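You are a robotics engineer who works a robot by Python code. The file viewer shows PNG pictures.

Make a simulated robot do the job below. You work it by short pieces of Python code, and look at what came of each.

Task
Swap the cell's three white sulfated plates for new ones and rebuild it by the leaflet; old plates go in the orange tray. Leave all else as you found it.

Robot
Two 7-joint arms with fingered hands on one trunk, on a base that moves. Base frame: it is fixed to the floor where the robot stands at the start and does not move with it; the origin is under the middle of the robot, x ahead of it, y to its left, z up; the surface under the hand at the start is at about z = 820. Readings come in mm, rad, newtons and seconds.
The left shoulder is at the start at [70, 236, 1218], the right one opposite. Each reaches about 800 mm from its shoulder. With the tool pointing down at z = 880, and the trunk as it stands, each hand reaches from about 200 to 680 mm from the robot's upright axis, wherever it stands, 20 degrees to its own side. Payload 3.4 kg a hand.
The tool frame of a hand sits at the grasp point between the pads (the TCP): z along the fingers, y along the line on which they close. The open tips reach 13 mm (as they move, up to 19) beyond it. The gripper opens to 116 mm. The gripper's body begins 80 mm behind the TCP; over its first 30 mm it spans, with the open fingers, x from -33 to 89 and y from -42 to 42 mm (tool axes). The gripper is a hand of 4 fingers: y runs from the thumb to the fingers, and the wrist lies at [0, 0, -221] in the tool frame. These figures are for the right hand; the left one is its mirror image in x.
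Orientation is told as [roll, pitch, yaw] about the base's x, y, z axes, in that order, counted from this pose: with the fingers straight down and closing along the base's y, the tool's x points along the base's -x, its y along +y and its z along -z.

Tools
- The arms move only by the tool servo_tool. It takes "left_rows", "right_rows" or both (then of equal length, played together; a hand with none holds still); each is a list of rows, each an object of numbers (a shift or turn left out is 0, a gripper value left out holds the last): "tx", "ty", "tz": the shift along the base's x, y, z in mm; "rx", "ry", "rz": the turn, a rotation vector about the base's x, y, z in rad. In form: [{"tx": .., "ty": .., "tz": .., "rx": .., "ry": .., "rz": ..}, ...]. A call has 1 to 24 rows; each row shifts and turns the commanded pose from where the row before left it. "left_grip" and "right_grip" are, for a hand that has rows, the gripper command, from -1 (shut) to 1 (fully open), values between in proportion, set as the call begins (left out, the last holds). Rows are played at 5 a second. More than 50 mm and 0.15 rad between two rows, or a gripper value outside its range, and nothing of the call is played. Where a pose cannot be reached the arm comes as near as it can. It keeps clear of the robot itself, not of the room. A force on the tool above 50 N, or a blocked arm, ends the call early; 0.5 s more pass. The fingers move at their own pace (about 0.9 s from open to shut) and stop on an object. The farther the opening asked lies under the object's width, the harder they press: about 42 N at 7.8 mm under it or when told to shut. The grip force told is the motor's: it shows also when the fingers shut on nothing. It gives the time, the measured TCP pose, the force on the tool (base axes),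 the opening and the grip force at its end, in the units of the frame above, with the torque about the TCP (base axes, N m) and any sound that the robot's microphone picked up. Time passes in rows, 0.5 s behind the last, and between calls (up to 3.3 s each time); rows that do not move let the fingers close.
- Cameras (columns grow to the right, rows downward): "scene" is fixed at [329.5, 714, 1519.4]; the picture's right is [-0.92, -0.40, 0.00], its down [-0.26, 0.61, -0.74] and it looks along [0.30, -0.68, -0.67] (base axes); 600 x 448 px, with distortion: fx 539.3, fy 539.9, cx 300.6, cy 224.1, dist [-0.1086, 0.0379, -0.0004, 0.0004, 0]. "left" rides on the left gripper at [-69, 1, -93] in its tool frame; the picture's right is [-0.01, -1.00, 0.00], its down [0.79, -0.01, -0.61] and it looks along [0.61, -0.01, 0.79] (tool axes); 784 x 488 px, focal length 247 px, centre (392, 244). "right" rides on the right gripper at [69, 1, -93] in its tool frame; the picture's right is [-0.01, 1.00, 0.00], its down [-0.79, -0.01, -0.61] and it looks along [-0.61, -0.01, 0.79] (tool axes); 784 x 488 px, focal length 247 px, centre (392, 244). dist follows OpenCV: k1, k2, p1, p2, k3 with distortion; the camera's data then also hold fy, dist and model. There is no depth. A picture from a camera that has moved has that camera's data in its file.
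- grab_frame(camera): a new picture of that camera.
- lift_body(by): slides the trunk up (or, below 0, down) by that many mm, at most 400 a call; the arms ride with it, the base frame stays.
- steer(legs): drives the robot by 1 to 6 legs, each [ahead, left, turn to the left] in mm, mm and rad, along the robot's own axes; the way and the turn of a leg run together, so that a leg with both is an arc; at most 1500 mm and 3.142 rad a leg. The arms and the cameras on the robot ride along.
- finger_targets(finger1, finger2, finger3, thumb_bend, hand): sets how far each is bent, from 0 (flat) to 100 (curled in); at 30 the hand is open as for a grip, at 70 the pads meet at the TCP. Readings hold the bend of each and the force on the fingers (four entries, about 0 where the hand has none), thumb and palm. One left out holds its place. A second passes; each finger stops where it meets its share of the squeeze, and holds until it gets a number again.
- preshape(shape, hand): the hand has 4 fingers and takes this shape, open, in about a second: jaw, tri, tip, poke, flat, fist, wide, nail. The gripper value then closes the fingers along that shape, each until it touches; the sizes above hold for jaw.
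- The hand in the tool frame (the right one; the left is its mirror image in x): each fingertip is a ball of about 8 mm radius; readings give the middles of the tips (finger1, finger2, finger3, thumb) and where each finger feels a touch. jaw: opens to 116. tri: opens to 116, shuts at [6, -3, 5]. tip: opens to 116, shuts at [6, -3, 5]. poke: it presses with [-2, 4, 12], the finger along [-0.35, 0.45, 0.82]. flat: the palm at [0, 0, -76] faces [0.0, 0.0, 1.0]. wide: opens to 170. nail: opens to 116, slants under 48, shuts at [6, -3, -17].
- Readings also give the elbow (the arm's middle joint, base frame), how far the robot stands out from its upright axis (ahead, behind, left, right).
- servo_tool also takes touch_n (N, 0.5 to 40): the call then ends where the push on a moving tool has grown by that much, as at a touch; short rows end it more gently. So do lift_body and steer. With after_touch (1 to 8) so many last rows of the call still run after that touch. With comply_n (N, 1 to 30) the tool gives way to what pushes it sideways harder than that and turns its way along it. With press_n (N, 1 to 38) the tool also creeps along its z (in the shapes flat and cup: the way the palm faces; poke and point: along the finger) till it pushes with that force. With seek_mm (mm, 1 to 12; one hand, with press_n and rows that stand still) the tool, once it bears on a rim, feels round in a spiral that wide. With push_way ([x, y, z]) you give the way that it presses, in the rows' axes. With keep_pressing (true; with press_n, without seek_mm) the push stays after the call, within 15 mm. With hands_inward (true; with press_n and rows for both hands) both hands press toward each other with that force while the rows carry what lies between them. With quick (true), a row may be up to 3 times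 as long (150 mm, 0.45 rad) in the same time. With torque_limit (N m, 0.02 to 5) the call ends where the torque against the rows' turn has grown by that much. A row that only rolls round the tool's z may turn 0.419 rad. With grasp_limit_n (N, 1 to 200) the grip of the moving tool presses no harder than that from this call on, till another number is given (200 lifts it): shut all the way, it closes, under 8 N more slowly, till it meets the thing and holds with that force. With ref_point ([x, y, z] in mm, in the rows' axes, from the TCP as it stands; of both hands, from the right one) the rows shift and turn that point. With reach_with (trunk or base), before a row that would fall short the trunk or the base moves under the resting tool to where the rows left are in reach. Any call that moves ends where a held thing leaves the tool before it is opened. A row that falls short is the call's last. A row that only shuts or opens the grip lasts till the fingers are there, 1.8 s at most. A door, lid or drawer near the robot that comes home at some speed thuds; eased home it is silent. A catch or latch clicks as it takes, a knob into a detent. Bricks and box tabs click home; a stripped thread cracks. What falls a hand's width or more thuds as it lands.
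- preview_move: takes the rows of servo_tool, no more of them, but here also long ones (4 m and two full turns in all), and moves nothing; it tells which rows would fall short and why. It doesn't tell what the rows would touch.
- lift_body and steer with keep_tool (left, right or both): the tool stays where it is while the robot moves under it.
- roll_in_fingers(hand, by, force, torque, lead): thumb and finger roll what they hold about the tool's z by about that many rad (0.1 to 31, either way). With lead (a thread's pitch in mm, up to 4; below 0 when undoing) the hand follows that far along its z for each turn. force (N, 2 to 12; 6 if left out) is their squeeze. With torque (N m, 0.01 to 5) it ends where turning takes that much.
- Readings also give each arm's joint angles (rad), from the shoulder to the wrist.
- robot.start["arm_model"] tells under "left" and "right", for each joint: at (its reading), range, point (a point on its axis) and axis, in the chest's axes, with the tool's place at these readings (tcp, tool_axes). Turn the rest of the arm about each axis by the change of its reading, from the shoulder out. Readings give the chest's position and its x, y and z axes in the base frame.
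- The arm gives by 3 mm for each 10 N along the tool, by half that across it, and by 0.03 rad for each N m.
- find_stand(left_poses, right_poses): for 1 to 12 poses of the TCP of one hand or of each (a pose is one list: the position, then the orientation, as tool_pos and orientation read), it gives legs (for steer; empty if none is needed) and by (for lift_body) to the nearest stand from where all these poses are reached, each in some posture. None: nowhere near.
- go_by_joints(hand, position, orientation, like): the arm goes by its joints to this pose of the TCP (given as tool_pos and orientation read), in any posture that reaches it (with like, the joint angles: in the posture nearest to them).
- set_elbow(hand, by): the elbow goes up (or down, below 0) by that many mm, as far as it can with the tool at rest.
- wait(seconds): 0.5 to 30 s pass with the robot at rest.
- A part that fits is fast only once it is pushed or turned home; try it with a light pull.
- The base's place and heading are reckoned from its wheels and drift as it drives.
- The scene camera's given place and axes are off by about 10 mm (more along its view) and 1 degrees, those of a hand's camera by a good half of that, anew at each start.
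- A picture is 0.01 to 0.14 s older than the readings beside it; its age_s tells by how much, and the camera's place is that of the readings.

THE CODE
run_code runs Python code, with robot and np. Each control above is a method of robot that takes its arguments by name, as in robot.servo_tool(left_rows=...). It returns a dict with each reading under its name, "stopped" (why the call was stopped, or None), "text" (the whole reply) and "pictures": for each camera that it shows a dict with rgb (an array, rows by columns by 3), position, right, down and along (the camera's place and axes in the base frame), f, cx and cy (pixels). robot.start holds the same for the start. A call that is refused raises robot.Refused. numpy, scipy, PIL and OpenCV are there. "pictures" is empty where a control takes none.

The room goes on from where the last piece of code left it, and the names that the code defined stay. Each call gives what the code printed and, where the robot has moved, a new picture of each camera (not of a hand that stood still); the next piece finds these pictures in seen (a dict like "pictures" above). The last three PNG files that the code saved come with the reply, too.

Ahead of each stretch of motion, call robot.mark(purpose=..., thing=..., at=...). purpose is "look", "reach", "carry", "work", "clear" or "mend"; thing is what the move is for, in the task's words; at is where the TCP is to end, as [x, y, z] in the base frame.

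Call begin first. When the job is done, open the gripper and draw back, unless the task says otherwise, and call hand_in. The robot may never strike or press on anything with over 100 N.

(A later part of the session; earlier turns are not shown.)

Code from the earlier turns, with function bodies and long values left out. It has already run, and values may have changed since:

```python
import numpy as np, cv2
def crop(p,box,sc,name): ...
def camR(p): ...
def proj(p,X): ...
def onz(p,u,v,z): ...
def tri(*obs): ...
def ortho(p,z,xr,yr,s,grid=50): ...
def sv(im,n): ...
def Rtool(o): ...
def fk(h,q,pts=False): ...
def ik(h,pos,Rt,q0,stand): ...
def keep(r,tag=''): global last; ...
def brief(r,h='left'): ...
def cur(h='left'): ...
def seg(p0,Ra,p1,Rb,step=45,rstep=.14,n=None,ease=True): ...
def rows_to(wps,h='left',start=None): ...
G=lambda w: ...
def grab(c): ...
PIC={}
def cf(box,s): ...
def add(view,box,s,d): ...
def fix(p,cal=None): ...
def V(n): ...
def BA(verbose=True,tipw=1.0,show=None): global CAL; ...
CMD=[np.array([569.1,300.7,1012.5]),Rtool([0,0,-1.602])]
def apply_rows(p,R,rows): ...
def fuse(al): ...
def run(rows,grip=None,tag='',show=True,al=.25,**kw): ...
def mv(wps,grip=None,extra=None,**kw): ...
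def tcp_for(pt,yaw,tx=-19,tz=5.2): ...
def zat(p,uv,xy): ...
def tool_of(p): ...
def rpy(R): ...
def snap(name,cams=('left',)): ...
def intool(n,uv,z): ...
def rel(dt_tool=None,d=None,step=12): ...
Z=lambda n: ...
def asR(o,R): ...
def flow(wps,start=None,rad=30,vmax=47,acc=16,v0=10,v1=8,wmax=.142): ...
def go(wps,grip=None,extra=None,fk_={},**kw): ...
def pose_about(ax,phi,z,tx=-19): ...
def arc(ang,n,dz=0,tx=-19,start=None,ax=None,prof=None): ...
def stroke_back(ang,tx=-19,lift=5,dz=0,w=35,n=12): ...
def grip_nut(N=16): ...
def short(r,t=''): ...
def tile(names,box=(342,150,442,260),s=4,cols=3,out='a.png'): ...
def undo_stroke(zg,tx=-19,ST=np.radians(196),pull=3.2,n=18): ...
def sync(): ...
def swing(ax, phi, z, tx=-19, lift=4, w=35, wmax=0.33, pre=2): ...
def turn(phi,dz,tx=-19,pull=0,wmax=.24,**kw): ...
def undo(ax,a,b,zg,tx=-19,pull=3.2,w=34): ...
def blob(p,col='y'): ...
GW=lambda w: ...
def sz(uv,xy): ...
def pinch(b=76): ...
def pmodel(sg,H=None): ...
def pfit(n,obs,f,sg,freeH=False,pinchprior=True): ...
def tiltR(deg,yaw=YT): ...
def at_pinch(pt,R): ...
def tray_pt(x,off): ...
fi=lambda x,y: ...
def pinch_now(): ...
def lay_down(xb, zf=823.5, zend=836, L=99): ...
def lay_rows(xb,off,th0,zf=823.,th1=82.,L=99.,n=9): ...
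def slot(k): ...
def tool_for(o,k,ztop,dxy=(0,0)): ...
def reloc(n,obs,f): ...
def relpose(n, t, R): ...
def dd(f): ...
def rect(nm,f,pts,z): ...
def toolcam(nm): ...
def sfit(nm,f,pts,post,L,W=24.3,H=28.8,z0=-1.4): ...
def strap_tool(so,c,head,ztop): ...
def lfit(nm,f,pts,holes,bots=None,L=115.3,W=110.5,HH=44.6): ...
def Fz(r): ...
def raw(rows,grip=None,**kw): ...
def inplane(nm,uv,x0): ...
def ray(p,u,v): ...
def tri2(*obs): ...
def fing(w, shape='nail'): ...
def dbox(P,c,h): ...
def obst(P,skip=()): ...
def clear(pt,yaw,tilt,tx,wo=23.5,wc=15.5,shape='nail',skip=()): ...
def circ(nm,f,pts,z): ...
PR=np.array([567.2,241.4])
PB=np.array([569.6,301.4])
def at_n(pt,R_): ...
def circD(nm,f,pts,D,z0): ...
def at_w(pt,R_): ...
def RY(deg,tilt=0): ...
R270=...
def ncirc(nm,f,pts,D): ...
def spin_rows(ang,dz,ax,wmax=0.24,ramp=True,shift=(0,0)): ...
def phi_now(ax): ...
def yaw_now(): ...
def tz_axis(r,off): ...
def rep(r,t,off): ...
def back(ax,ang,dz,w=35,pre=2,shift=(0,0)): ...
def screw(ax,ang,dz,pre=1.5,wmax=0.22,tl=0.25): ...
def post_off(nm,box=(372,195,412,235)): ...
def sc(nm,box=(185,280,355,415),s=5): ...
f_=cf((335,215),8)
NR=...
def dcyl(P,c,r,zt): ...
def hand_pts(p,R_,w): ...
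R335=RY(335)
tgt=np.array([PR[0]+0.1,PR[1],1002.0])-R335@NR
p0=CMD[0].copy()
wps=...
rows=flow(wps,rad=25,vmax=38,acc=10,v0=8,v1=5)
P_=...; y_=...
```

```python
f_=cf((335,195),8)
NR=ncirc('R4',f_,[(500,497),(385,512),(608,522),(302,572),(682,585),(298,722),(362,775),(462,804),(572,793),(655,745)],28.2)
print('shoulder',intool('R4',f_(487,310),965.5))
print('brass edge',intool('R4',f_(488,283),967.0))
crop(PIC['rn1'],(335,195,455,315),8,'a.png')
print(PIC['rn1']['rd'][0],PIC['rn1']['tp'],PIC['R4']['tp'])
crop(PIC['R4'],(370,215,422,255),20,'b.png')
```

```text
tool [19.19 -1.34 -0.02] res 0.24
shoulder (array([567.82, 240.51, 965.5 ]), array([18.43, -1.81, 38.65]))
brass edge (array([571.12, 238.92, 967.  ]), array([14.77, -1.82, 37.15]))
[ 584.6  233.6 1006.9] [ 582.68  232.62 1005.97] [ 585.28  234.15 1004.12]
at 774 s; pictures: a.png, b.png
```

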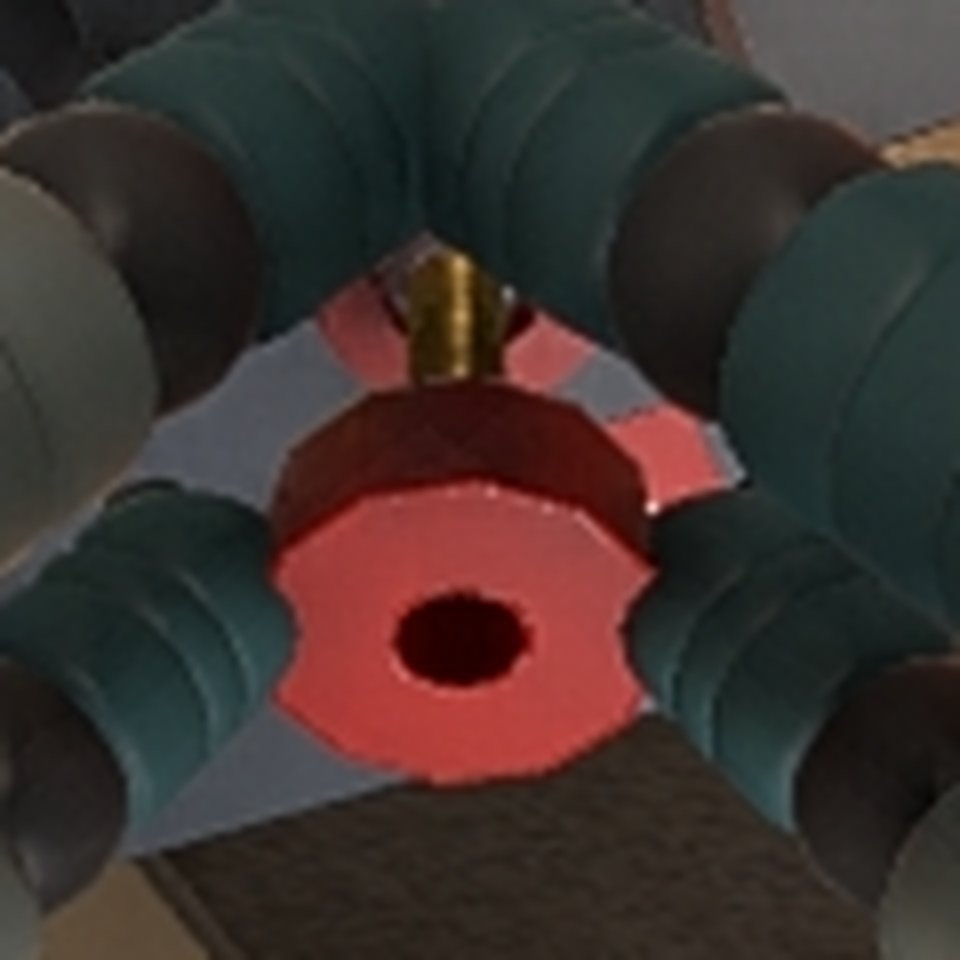

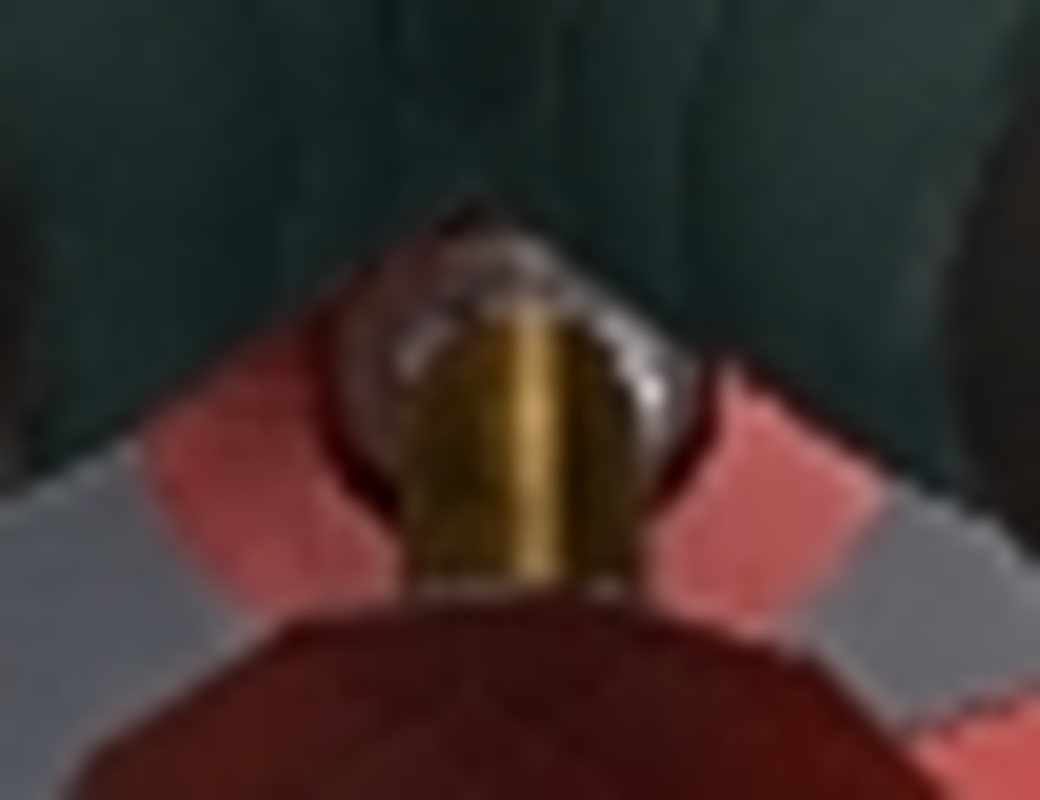

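```python
a_=ncirc('rn1',f_,[(478,478),(362,492),(582,502),(278,556),(652,562),(275,700),(335,757),(440,785),(545,775),(630,728)],28.2)
def tray_(nm,uv,tz):
    a=intool(nm,uv,900.)[1]; b=intool(nm,uv,800.)[1]; return a+(tz-a[2])/(b[2]-a[2])*(b-a)
print('ref edge',tray_('rn1',f_(458,252),1006.5-967), 'ref hole',tray_('rn1',f_(462,640),a_[2]))
print('now edge',tray_('R4',f_(488,283),1003.2-967),'now hole',tray_('R4',f_(487,662),0.5))
```

```text
tool [18.8   0.22  1.3 ] res 0.27
ref edge [13.4   0.54 39.5 ] ref hole [18.65  0.31  1.3 ]
now edge [14.12 -1.8  36.2 ] now hole [19.87 -1.34  0.5 ]
at 774 s; pictures: none, as the robot has not moved
```

```python
NR=np.array([19.6,-1.3,0.5])
d_=R335@np.array([-0.8,-0.5,0])
r=run([dict(tx=d_[0],ty=d_[1],tz=-4),dict(tz=-3)]+[dict(tz=-2)]*6+[dict(tz=-1)]*7,None,touch_n=3.0)
snap('R5')
crop(PIC['R5'],(335,195,455,315),8,'a.png')
print(CMD[0])
```

```text
stop: stopped in row 5 (left hand): the force on the tool changed by as much as was asked; the commanded pose now lies on the row's line, as far along as the tool got | pos [587.3, 233.6, 995.7] ori [0.001, 0.002, -0.444] F [0.4, -0.4, 2.1] T [0.01, 0.03, 0.01] w 7.5 gf 18.4
   > left joints allow a turn about the tool's z of: [4.538, -1.396]
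   > stopped in row 5 (left hand): the force on the tool changed by as much as was asked; the commanded pose now lies on the row's line, as far along as the tool got
      meas-cmd [ 0.4  0.3 18.8] [ 0.    0.   -0.01] | tips [[-19.0, 5.0, 3.3], [18.7, 16.4, 3.8], [19.0, -18.3, 3.4], [-17.8, -5.3, 2.9]] ff [0.0, 16.3, 16.6, 0.1, 0.0, 0.0]
[587.3 233.6 995.7]
at 778 s; pictures: scene, left, a.png
```

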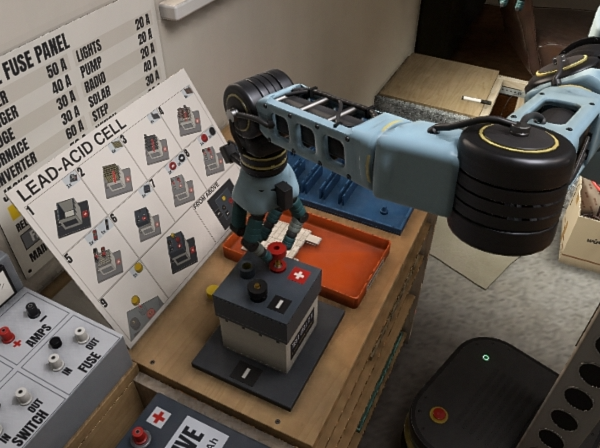

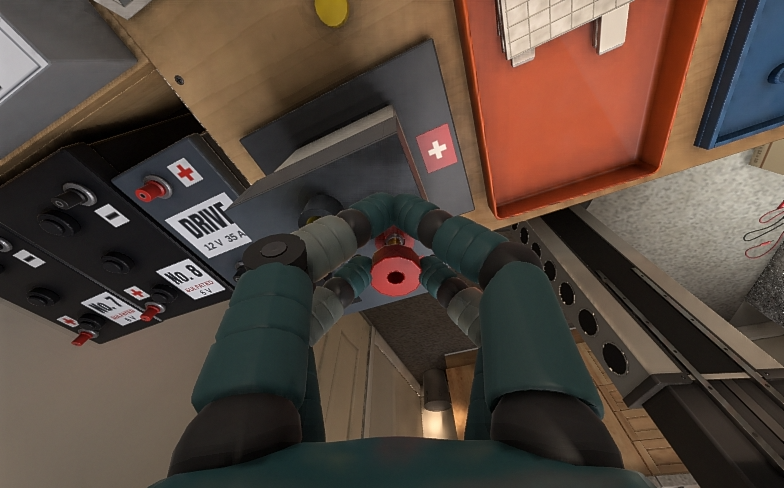

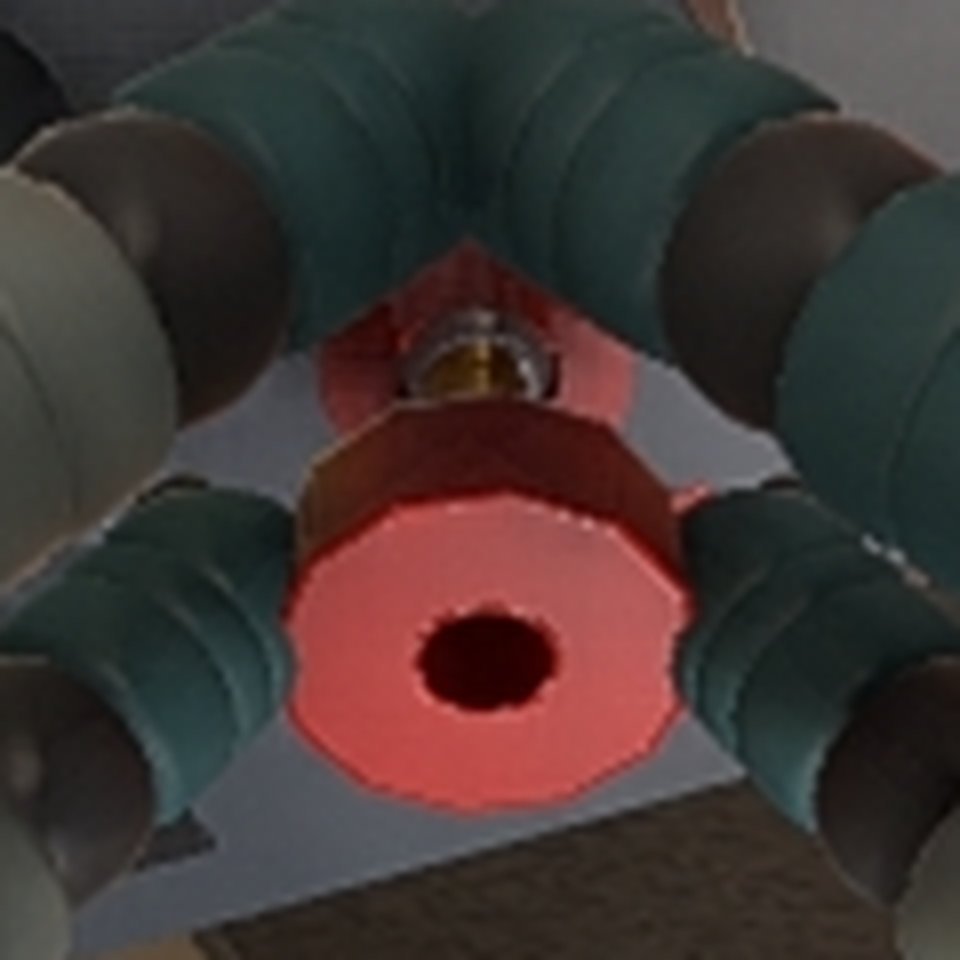

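```python
print('edge',tray_('R5',f_(478,345),995.7-967), tray_('R5',f_(478,345),995.0-967))
print('washer',ncirc('R5',f_,[(318,375),(635,380),(332,428),(625,420),(345,308),(612,312)],25.1))
print('nut',ncirc('R5',f_,[(500,490),(385,506),(608,517),(302,568),(682,582),(298,725),(362,778),(462,808),(572,797),(655,748)],28.2))
print('nut bottom edge', tray_('R5',f_(500,393),12.5), 'before', tray_('R4',f_(500,395),12.5))
crop(PIC['R5'],(365,222,427,262),18,'a.png')
print(PIC['R5']['tp'], last['left_torque'], last['left_wrist_force'])
```

```text
edge [14.65 -0.96 28.7 ] [14.14 -0.95 28.  ]
 tool [21.69 -0.94 33.17] res 0.04
washer [21.69 -0.94 33.17]
 tool [17.21 -1.3  -1.94] res 0.33
nut [17.21 -1.3  -1.94]
nut bottom edge [ 6.77 -2.21 12.5 ] before [ 6.94 -2.21 12.5 ]
[585.7 234.2 996.4] [0.01, 0.03, 0.01] [0.4, -0.4, 2.1]
at 778 s; pictures: a.png
```

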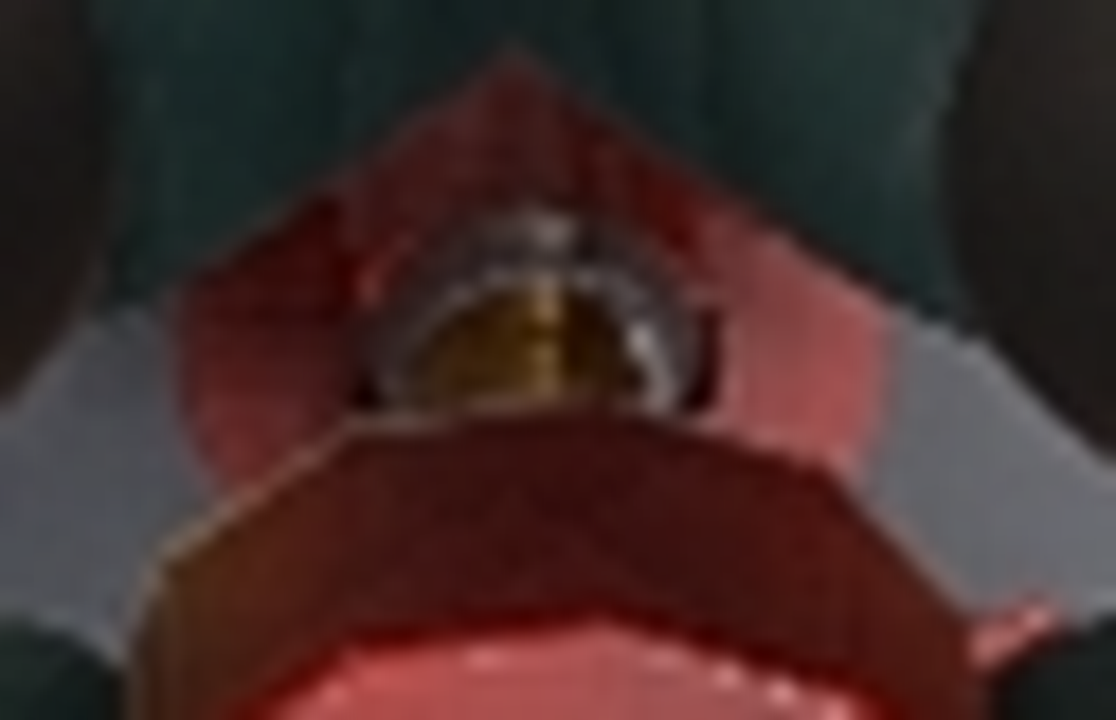

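```python
d_=R335@np.array([1.1,0.3,0])
r=run([dict(tx=d_[0]/3,ty=d_[1]/3)]*3+Z(2),None,al=0,show=False); rep(r,'slide',NR)
snap('R6')
tile(['R4','R5','R6'],(355,220,435,305),6,3,'a.png')
```

```text
slide | stop:  | pos [585.7, 234.1, 994.4] yaw -25.4 F [0.3, 0.1, 0.0] Tz 0.01 Tax 0.014 ff [0.0, 16.3, 16.4, 0.0, 0.0] []
at 782 s; pictures: scene, a.png
```

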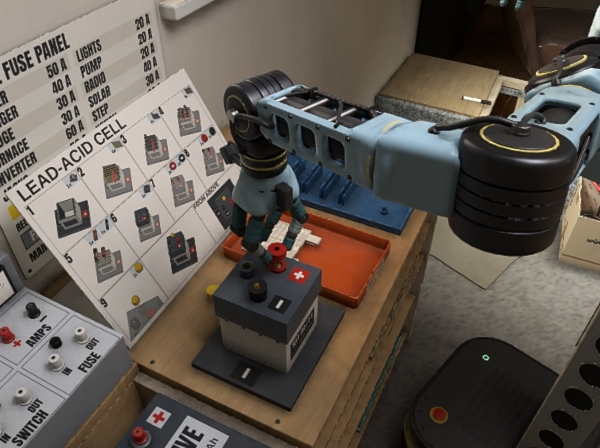

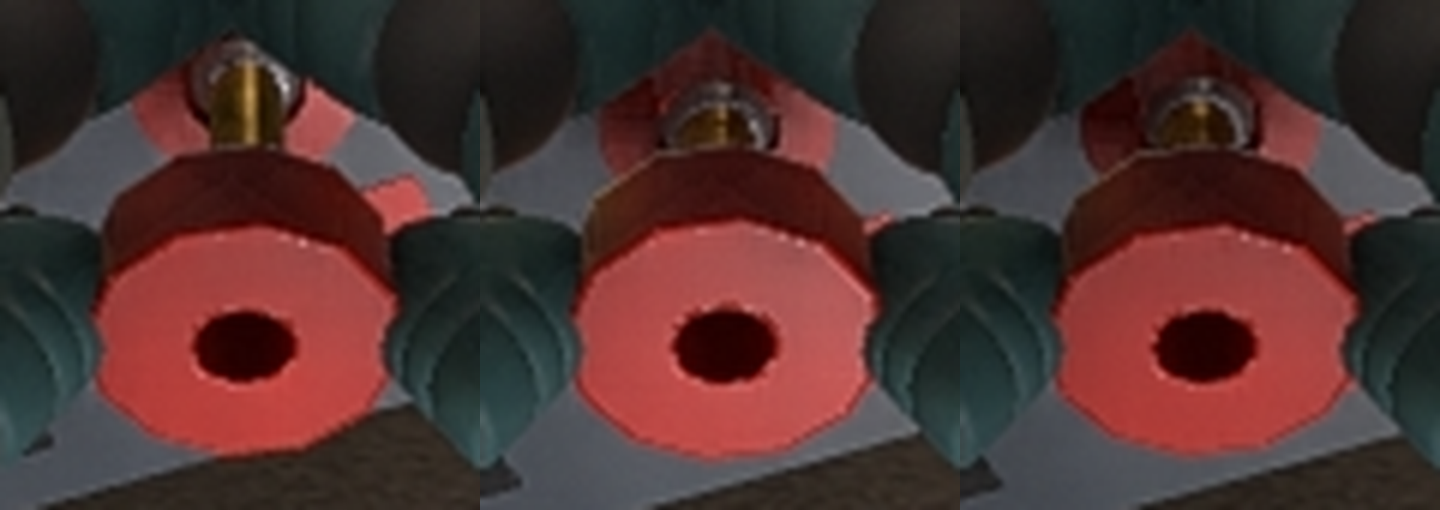

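```python
r=run([dict(tz=-1)]+[dict(tz=-2)]*4+[dict(tz=-1)]*8,None,touch_n=3.0)
snap('R7')
tile(['R6','R7','v8'],(355,220,435,305),6,3,'a.png')
print(CMD[0])
```

```text
stop: stopped in row 11 (left hand): the force on the tool changed by as much as was asked; the commanded pose now lies on the row's line, as far along as the tool got | pos [586.4, 234.4, 983.1] ori [0.001, 0.002, -0.444] F [-1.3, 1.2, 0.8] T [0.0, 0.01, 0.01] w 8.0 gf 17.8
   > left joints allow a turn about the tool's z of: [4.538, -1.396]
   > stopped in row 11 (left hand): the force on the tool changed by as much as was asked; the commanded pose now lies on the row's line, as far along as the tool got
      meas-cmd [-0.   0.1  4.4] [-0. -0. -0.] | tips [[-19.0, 5.0, 3.3], [19.0, 17.2, 4.2], [19.0, -18.3, 3.4], [-17.8, -5.3, 2.9]] ff [0.0, 16.8, 16.2, 0.0, 0.0, 0.0]
[586.4 234.4 983.1]
at 788 s; pictures: scene, left, a.png
```

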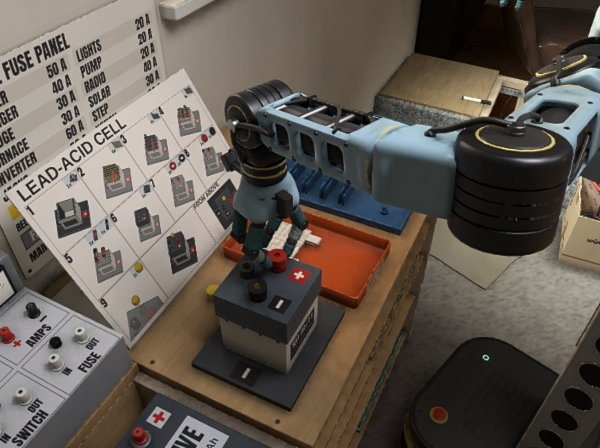

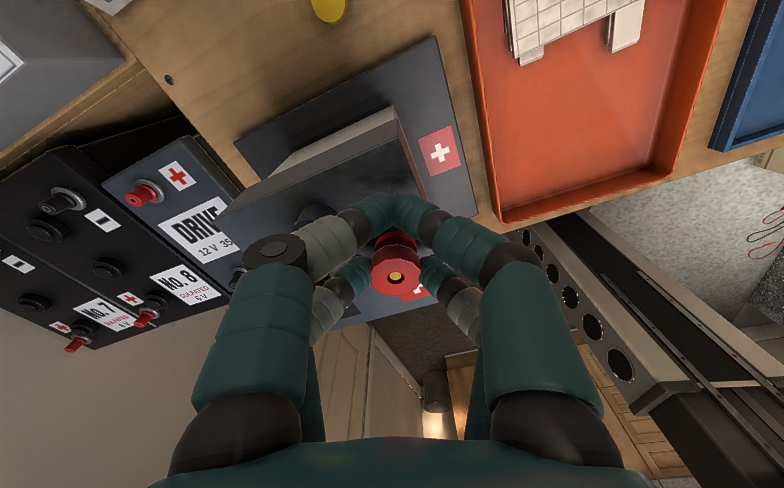

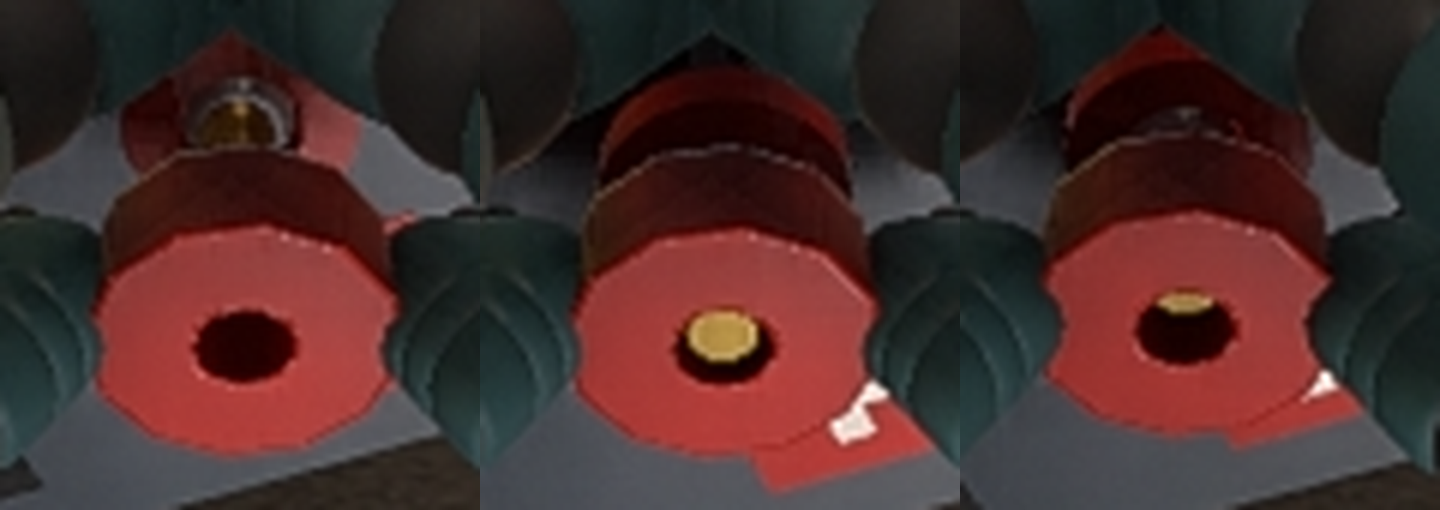

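```python
AXr=(CMD[0]+CMD[1]@np.array([19.8,-1.3,0]))[:2]+np.array([-0.15,0.15]); print(AXr,phi_now(AXr),yaw_now())
robot.mark(purpose="work", thing="red nut (screw it down)", at=[552,252,978])
def back2(ax,ang,dz,w=33.5,lift=5,shift=(0,0)):
    rows=spin_rows(ang,dz,ax,wmax=0.33,shift=shift); n=len(rows)
    h=np.r_[0,np.minimum(1,np.minimum(np.arange(1,n+1)/2.0,(n-np.arange(1,n+1))/1.5))]*lift
    for i,r_ in enumerate(rows): r_['tz']+=float(h[i+1]-h[i])
    return run(Z(2)+rows,G(w),quick=True,al=0,show=False)
r=screw(AXr,-186,-1.0,pre=1.2,wmax=0.2,tl=0.25); rep(r,'turn1',NR)
snap('R8')
tile(['R7','R8'],(355,220,435,305),7,2,'a.png')
```

```text
[567.81 241.88] -21.922963260588457 -25.439326103808583
turn1 | stop:  | pos [550.2, 248.7, 981.9] yaw 148.6 F [0.7, -0.8, 3.2] Tz 0.03 Tax 0.038 ff [0.0, 17.3, 16.7, 0.1, 0.1] []
at 794 s; pictures: scene, left, a.png
```

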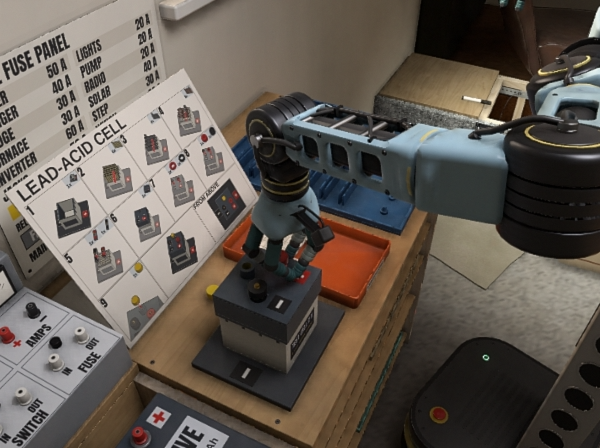

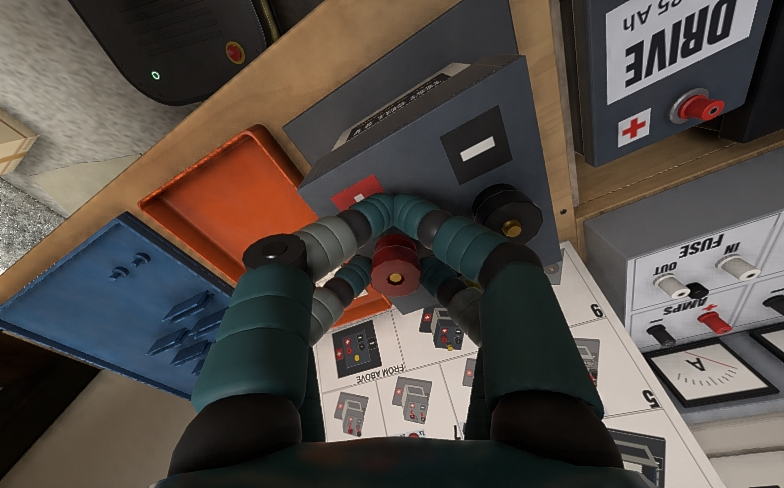

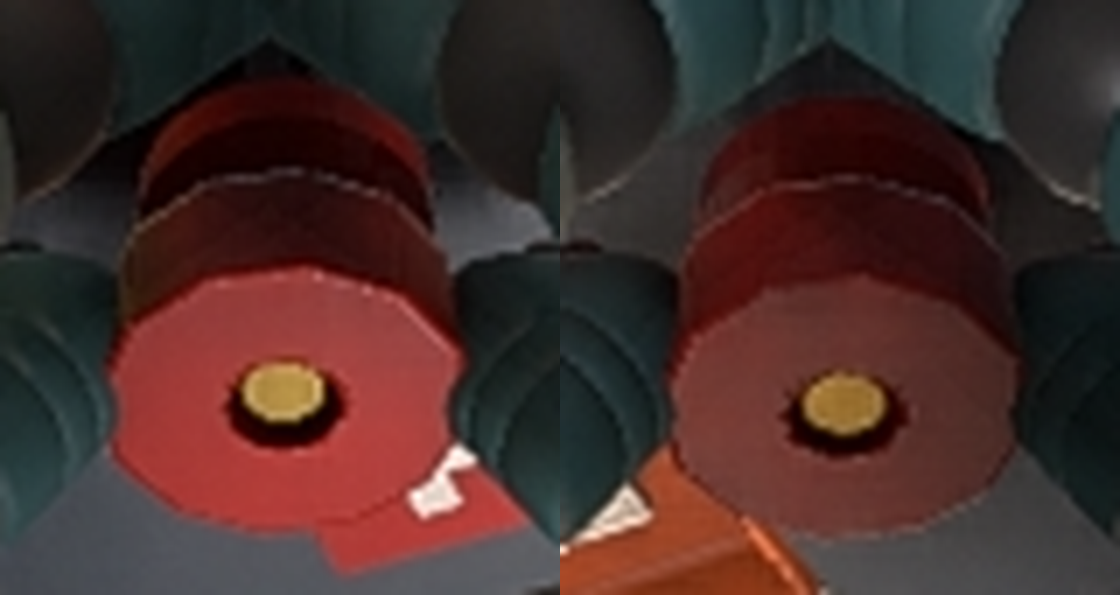

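```python
names=[]
def cycle(k,r,tl=0.2,wmax=0.23,ang=186,do_turn=True,N=18):
    zt=982.6-0.65*k
    dz=float(np.clip(zt-(r['left_tool_pos'][2]-r['left_wrist_force'][2]/2),0.3,2.5))
    v=CMD[0][:2]-AXr; a=np.radians(phi_now(AXr)+ang); sh=np.array([np.cos(a),np.sin(a)])*(19.3-np.linalg.norm(v))
    r=back2(AXr,ang,dz,shift=sh)
    if r['stopped'] or max(r['left_finger forces'][:5])>0.6: rep(r,'back',NR)
    if r['stopped']: return r
    snap('Rk%d'%k); names.append('Rk%d'%k)
    r=run(Z(7),-1,grasp_limit_n=N,al=0,show=False); rep(r,'  grip',NR)
    if do_turn:
        r=screw(AXr,-ang,-1.0,pre=0.8,wmax=wmax,tl=tl); rep(r,'turn%d'%(k+1),NR)
    return r
for k in range(1,5):
    r=cycle(k,r)
    if r['stopped']: break
print(CMD[0])
tile(names,(355,220,435,305),6,2,'a.png')
```

```text
grip | stop:  | pos [585.5, 234.2, 981.6] yaw -25.0 F [-0.3, -0.4, -1.1] Tz 0.03 Tax 0.021 ff [0.0, 15.7, 15.9, 0.0, 0.1] []
turn2 | stop:  | pos [549.9, 249.5, 982.1] yaw 149.0 F [-1.2, -0.6, 1.3] Tz 0.01 Tax 0.031 ff [0.1, 16.8, 15.9, 0.0, 0.0] []
  grip | stop:  | pos [584.2, 233.8, 980.5] yaw -25.3 F [0.1, 0.2, -1.5] Tz -0.03 Tax -0.026 ff [0.1, 15.2, 15.2, 0.1, 0.0] []
turn3 | stop:  | pos [549.5, 249.5, 978.2] yaw 148.8 F [0.9, 0.6, 1.6] Tz 0.04 Tax 0.021 ff [0.0, 16.0, 16.4, 0.0, 0.0] []
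  grip | stop:  | pos [585.3, 234.3, 980.5] yaw -25.3 F [0.0, -0.7, 0.3] Tz -0.03 Tax -0.043 ff [0.0, 14.4, 14.6, 0.1, 0.0] []
turn4 | stop:  | pos [551.1, 250.7, 979.0] yaw 148.9 F [0.3, -0.1, 1.7] Tz 0.03 Tax 0.029 ff [0.0, 15.3, 15.3, 0.0, 0.0] []
  grip | stop:  | pos [584.7, 235.4, 980.7] yaw -25.4 F [0.4, -0.6, -1.1] Tz -0.01 Tax -0.018 ff [0.0, 15.2, 15.5, 0.0, 0.1] []
turn5 | stop:  | pos [550.5, 250.0, 979.0] yaw 148.9 F [0.3, 0.9, 1.1] Tz 0.03 Tax 0.012 ff [0.0, 16.1, 17.0, 0.1, 0.0] []
[550.76 250.92 980.  ]
at 847 s; pictures: scene, left, a.png
```

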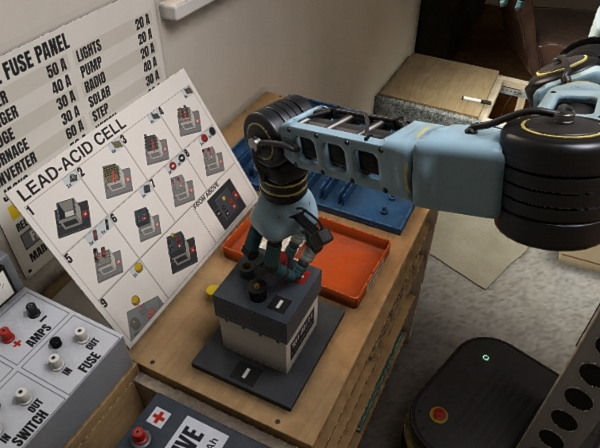

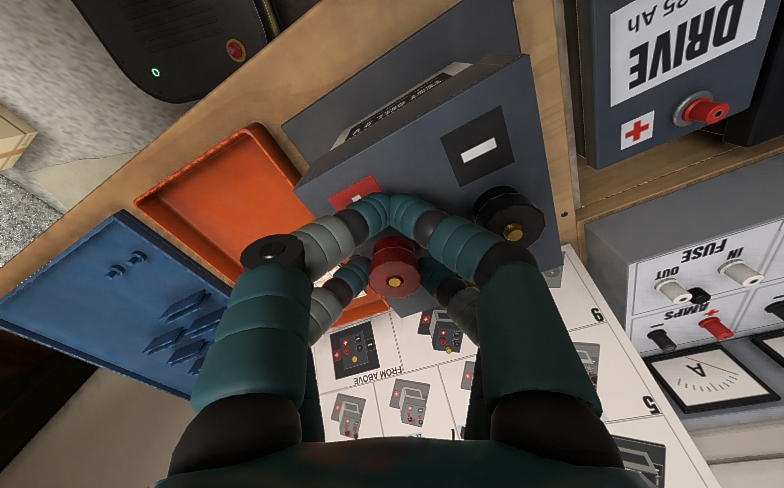

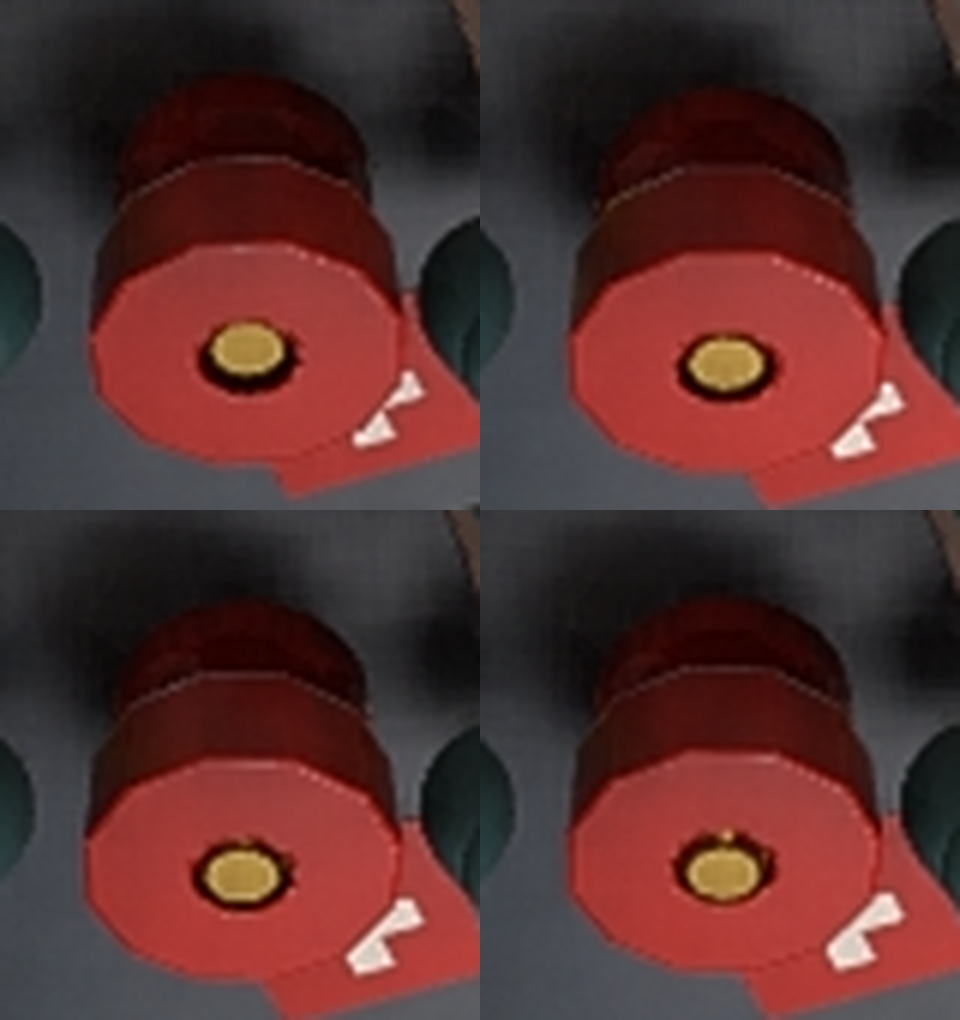

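```python
def cycle(k,r,tl=0.2,wmax=0.23,ang=186,do_turn=True,N=18,rad=18.2):
    zt=max(982.6-0.65*k,978.3)
    dz=float(np.clip(zt-(r['left_tool_pos'][2]-r['left_wrist_force'][2]/2),0.3,2.5))
    v=CMD[0][:2]-AXr; a=np.radians(phi_now(AXr)+ang); sh=np.array([np.cos(a),np.sin(a)])*(rad-np.linalg.norm(v))
    r=back2(AXr,ang,dz,shift=sh)
    if r['stopped'] or max(r['left_finger forces'][:5])>0.6: rep(r,'back',NR)
    if r['stopped']: return r
    snap('Rk%d'%k); names.append('Rk%d'%k)
    r=run(Z(7),-1,grasp_limit_n=N,al=0,show=False); rep(r,'  grip',NR)
    if do_turn:
        r=screw(AXr,-ang,-1.0,pre=0.6,wmax=wmax,tl=tl); rep(r,'turn%d'%(k+1),NR)
    return r
names=[]
r=cycle(5,r)
if not r['stopped']: r=cycle(6,r,tl=0.16,wmax=0.17)
snap('R9'); names+=['R9','r2']
print(CMD[0],yaw_now())
tile(names,(355,220,435,305),6,2,'a.png')
```

```text
grip | stop:  | pos [583.5, 235.6, 978.8] yaw -25.4 F [-0.3, -0.4, -1.1] Tz -0.03 Tax -0.039 ff [0.1, 15.1, 15.3, 0.1, 0.0] []
turn6 | stop:  | pos [551.7, 250.2, 976.6] yaw 148.8 F [0.3, 1.4, 2.0] Tz 0.07 Tax 0.043 ff [0.0, 16.1, 17.8, 0.1, 0.0] []
  grip | stop:  | pos [584.6, 234.8, 978.6] yaw -25.2 F [-0.3, 0.6, -0.9] Tz -0.07 Tax -0.061 ff [0.0, 15.4, 15.3, 0.1, 0.0] []
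turn7 | stop:  | pos [551.6, 249.8, 978.3] yaw 148.9 F [-0.7, -0.2, 1.7] Tz 0.05 Tax 0.06 ff [0.0, 15.2, 15.2, 0.0, 0.1] []
[551.73 250.4  980.2 ] 148.56067389619122
at 876 s; pictures: scene, a.png
```

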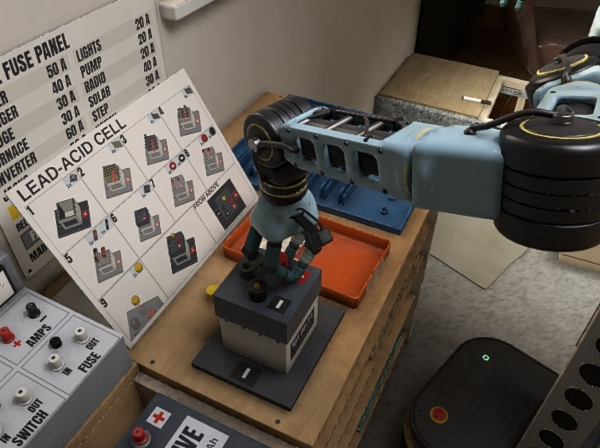

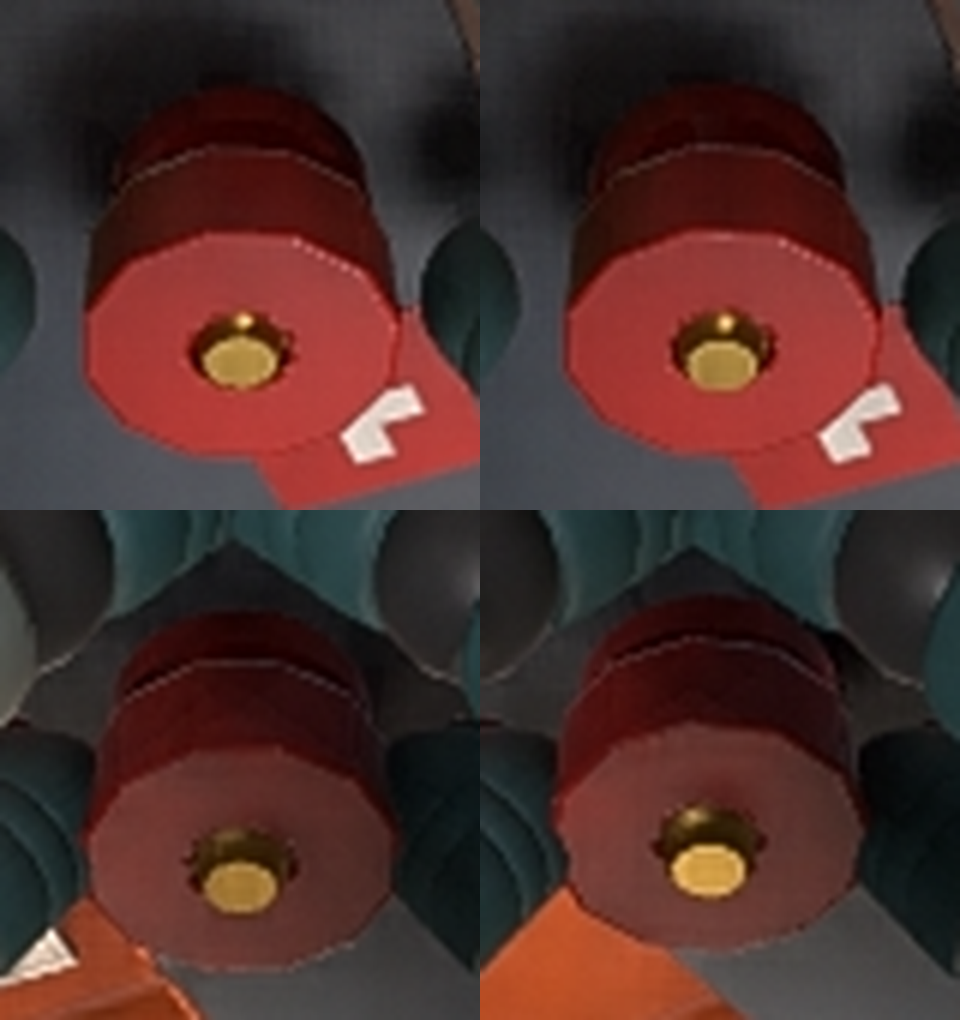

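```python
r=cycle(7,r,do_turn=False,N=28)
def prof_rows(steps,dz,ax):
    v=CMD[0][:2]-np.array(ax[:2]); rows=[]; tot=sum(steps)
    for a in steps:
        c_,s_=np.cos(a),np.sin(a); v2=np.array([c_*v[0]-s_*v[1],s_*v[0]+c_*v[1]]); d=v2-v; v=v2
        rows.append(dict(tx=float(d[0]),ty=float(d[1]),tz=float(dz*a/tot),rz=float(a)))
    return rows
steps=[-0.09,-0.15]+[-0.2]*8+[-0.16,-0.13,-0.1]+[-0.07]*11
print(len(steps),np.degrees(sum(steps)))
r=run(prof_rows(steps,-1.0,AXr),None,quick=True,torque_limit=0.27,al=0,show=False); rep(r,'turn8',NR); print(CMD[0],yaw_now())
snap('R10')
tile(['Rk7','R10','r2'],(355,220,435,305),6,3,'a.png')
```

```text
grip | stop:  | pos [584.5, 235.2, 978.0] yaw -25.2 F [0.6, 0.2, -0.7] Tz -0.03 Tax -0.022 ff [0.0, 24.7, 25.3, 0.1, 0.0] []
24 -171.88733853924697
turn8 | stop:  | pos [549.8, 244.8, 977.6] yaw 163.5 F [1.1, -0.3, -1.2] Tz 0.21 Tax 0.211 ff [0.0, 25.3, 25.3, 0.0, 0.0] []
[550.14 246.23 980.05] 162.6733353569443
at 895 s; pictures: scene, left, a.png
```

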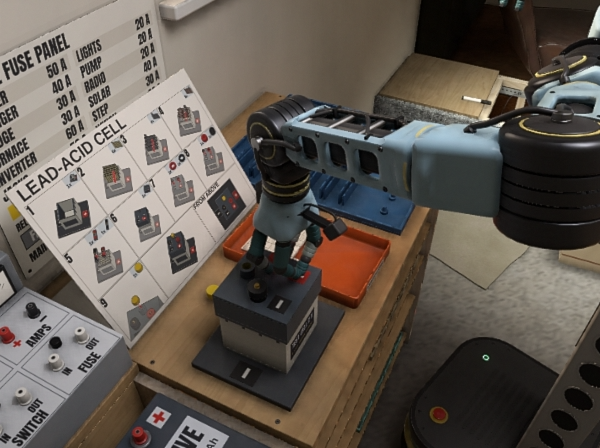

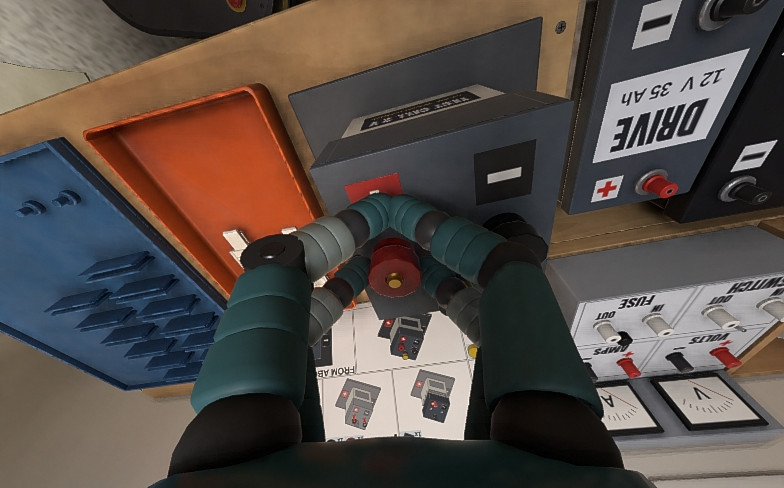

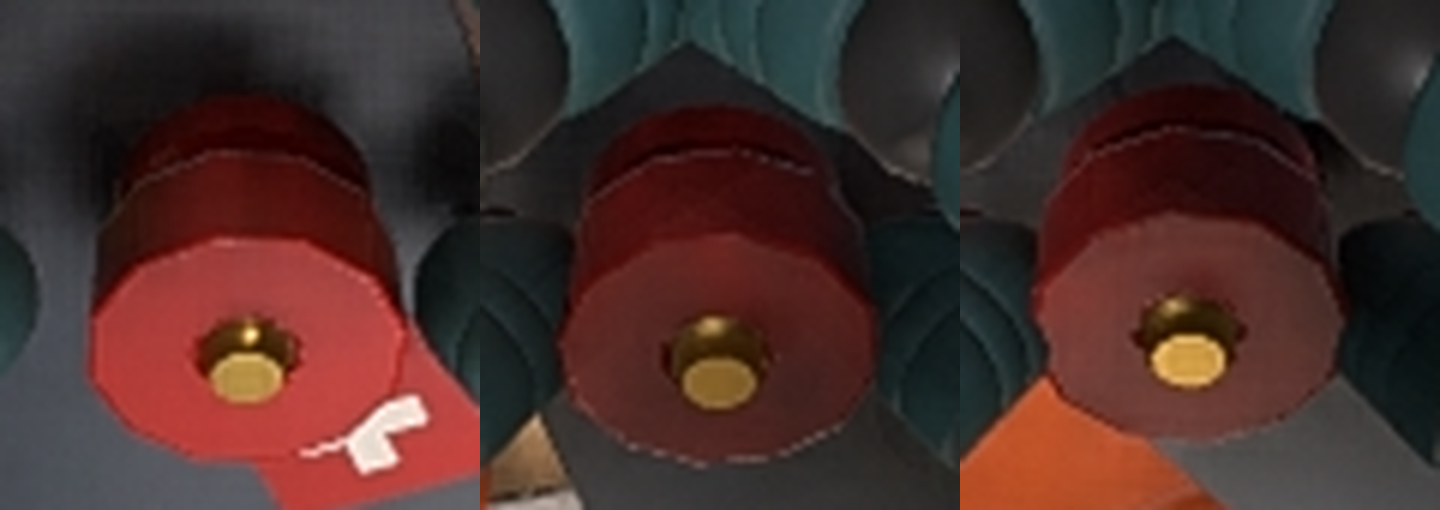

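```python
r=run(prof_rows([-0.03]*10,-0.1,AXr)+Z(3),None,torque_limit=0.22,al=0,show=False); rep(r,'snug',NR); print(CMD[0],yaw_now()); print([l for l in r['text'].split('\n') if not l.startswith(('left_','right_','chest','trunk','robot x','stands'))])
snap('R11')
tile(['R10','R11','r2'],(355,220,435,305),6,3,'a.png')
tile(['capg','cap1','cap2','cap3','cap4','R3'],(310,100,480,290),3,3,'b.png')
```

```text
snug | stop:  | pos [551.5, 249.6, 977.3] yaw 146.4 F [0.0, 1.5, -0.5] Tz 0.34 Tax 0.314 ff [0.0, 26.1, 27.3, 0.0, 0.0] []
[552.21 251.25 979.95] 145.48460150301952
['clock: 900.4', "left joints allow a turn about the tool's z of: [1.222, -4.712]"]
at 901 s; pictures: scene, left, a.png, b.png
```

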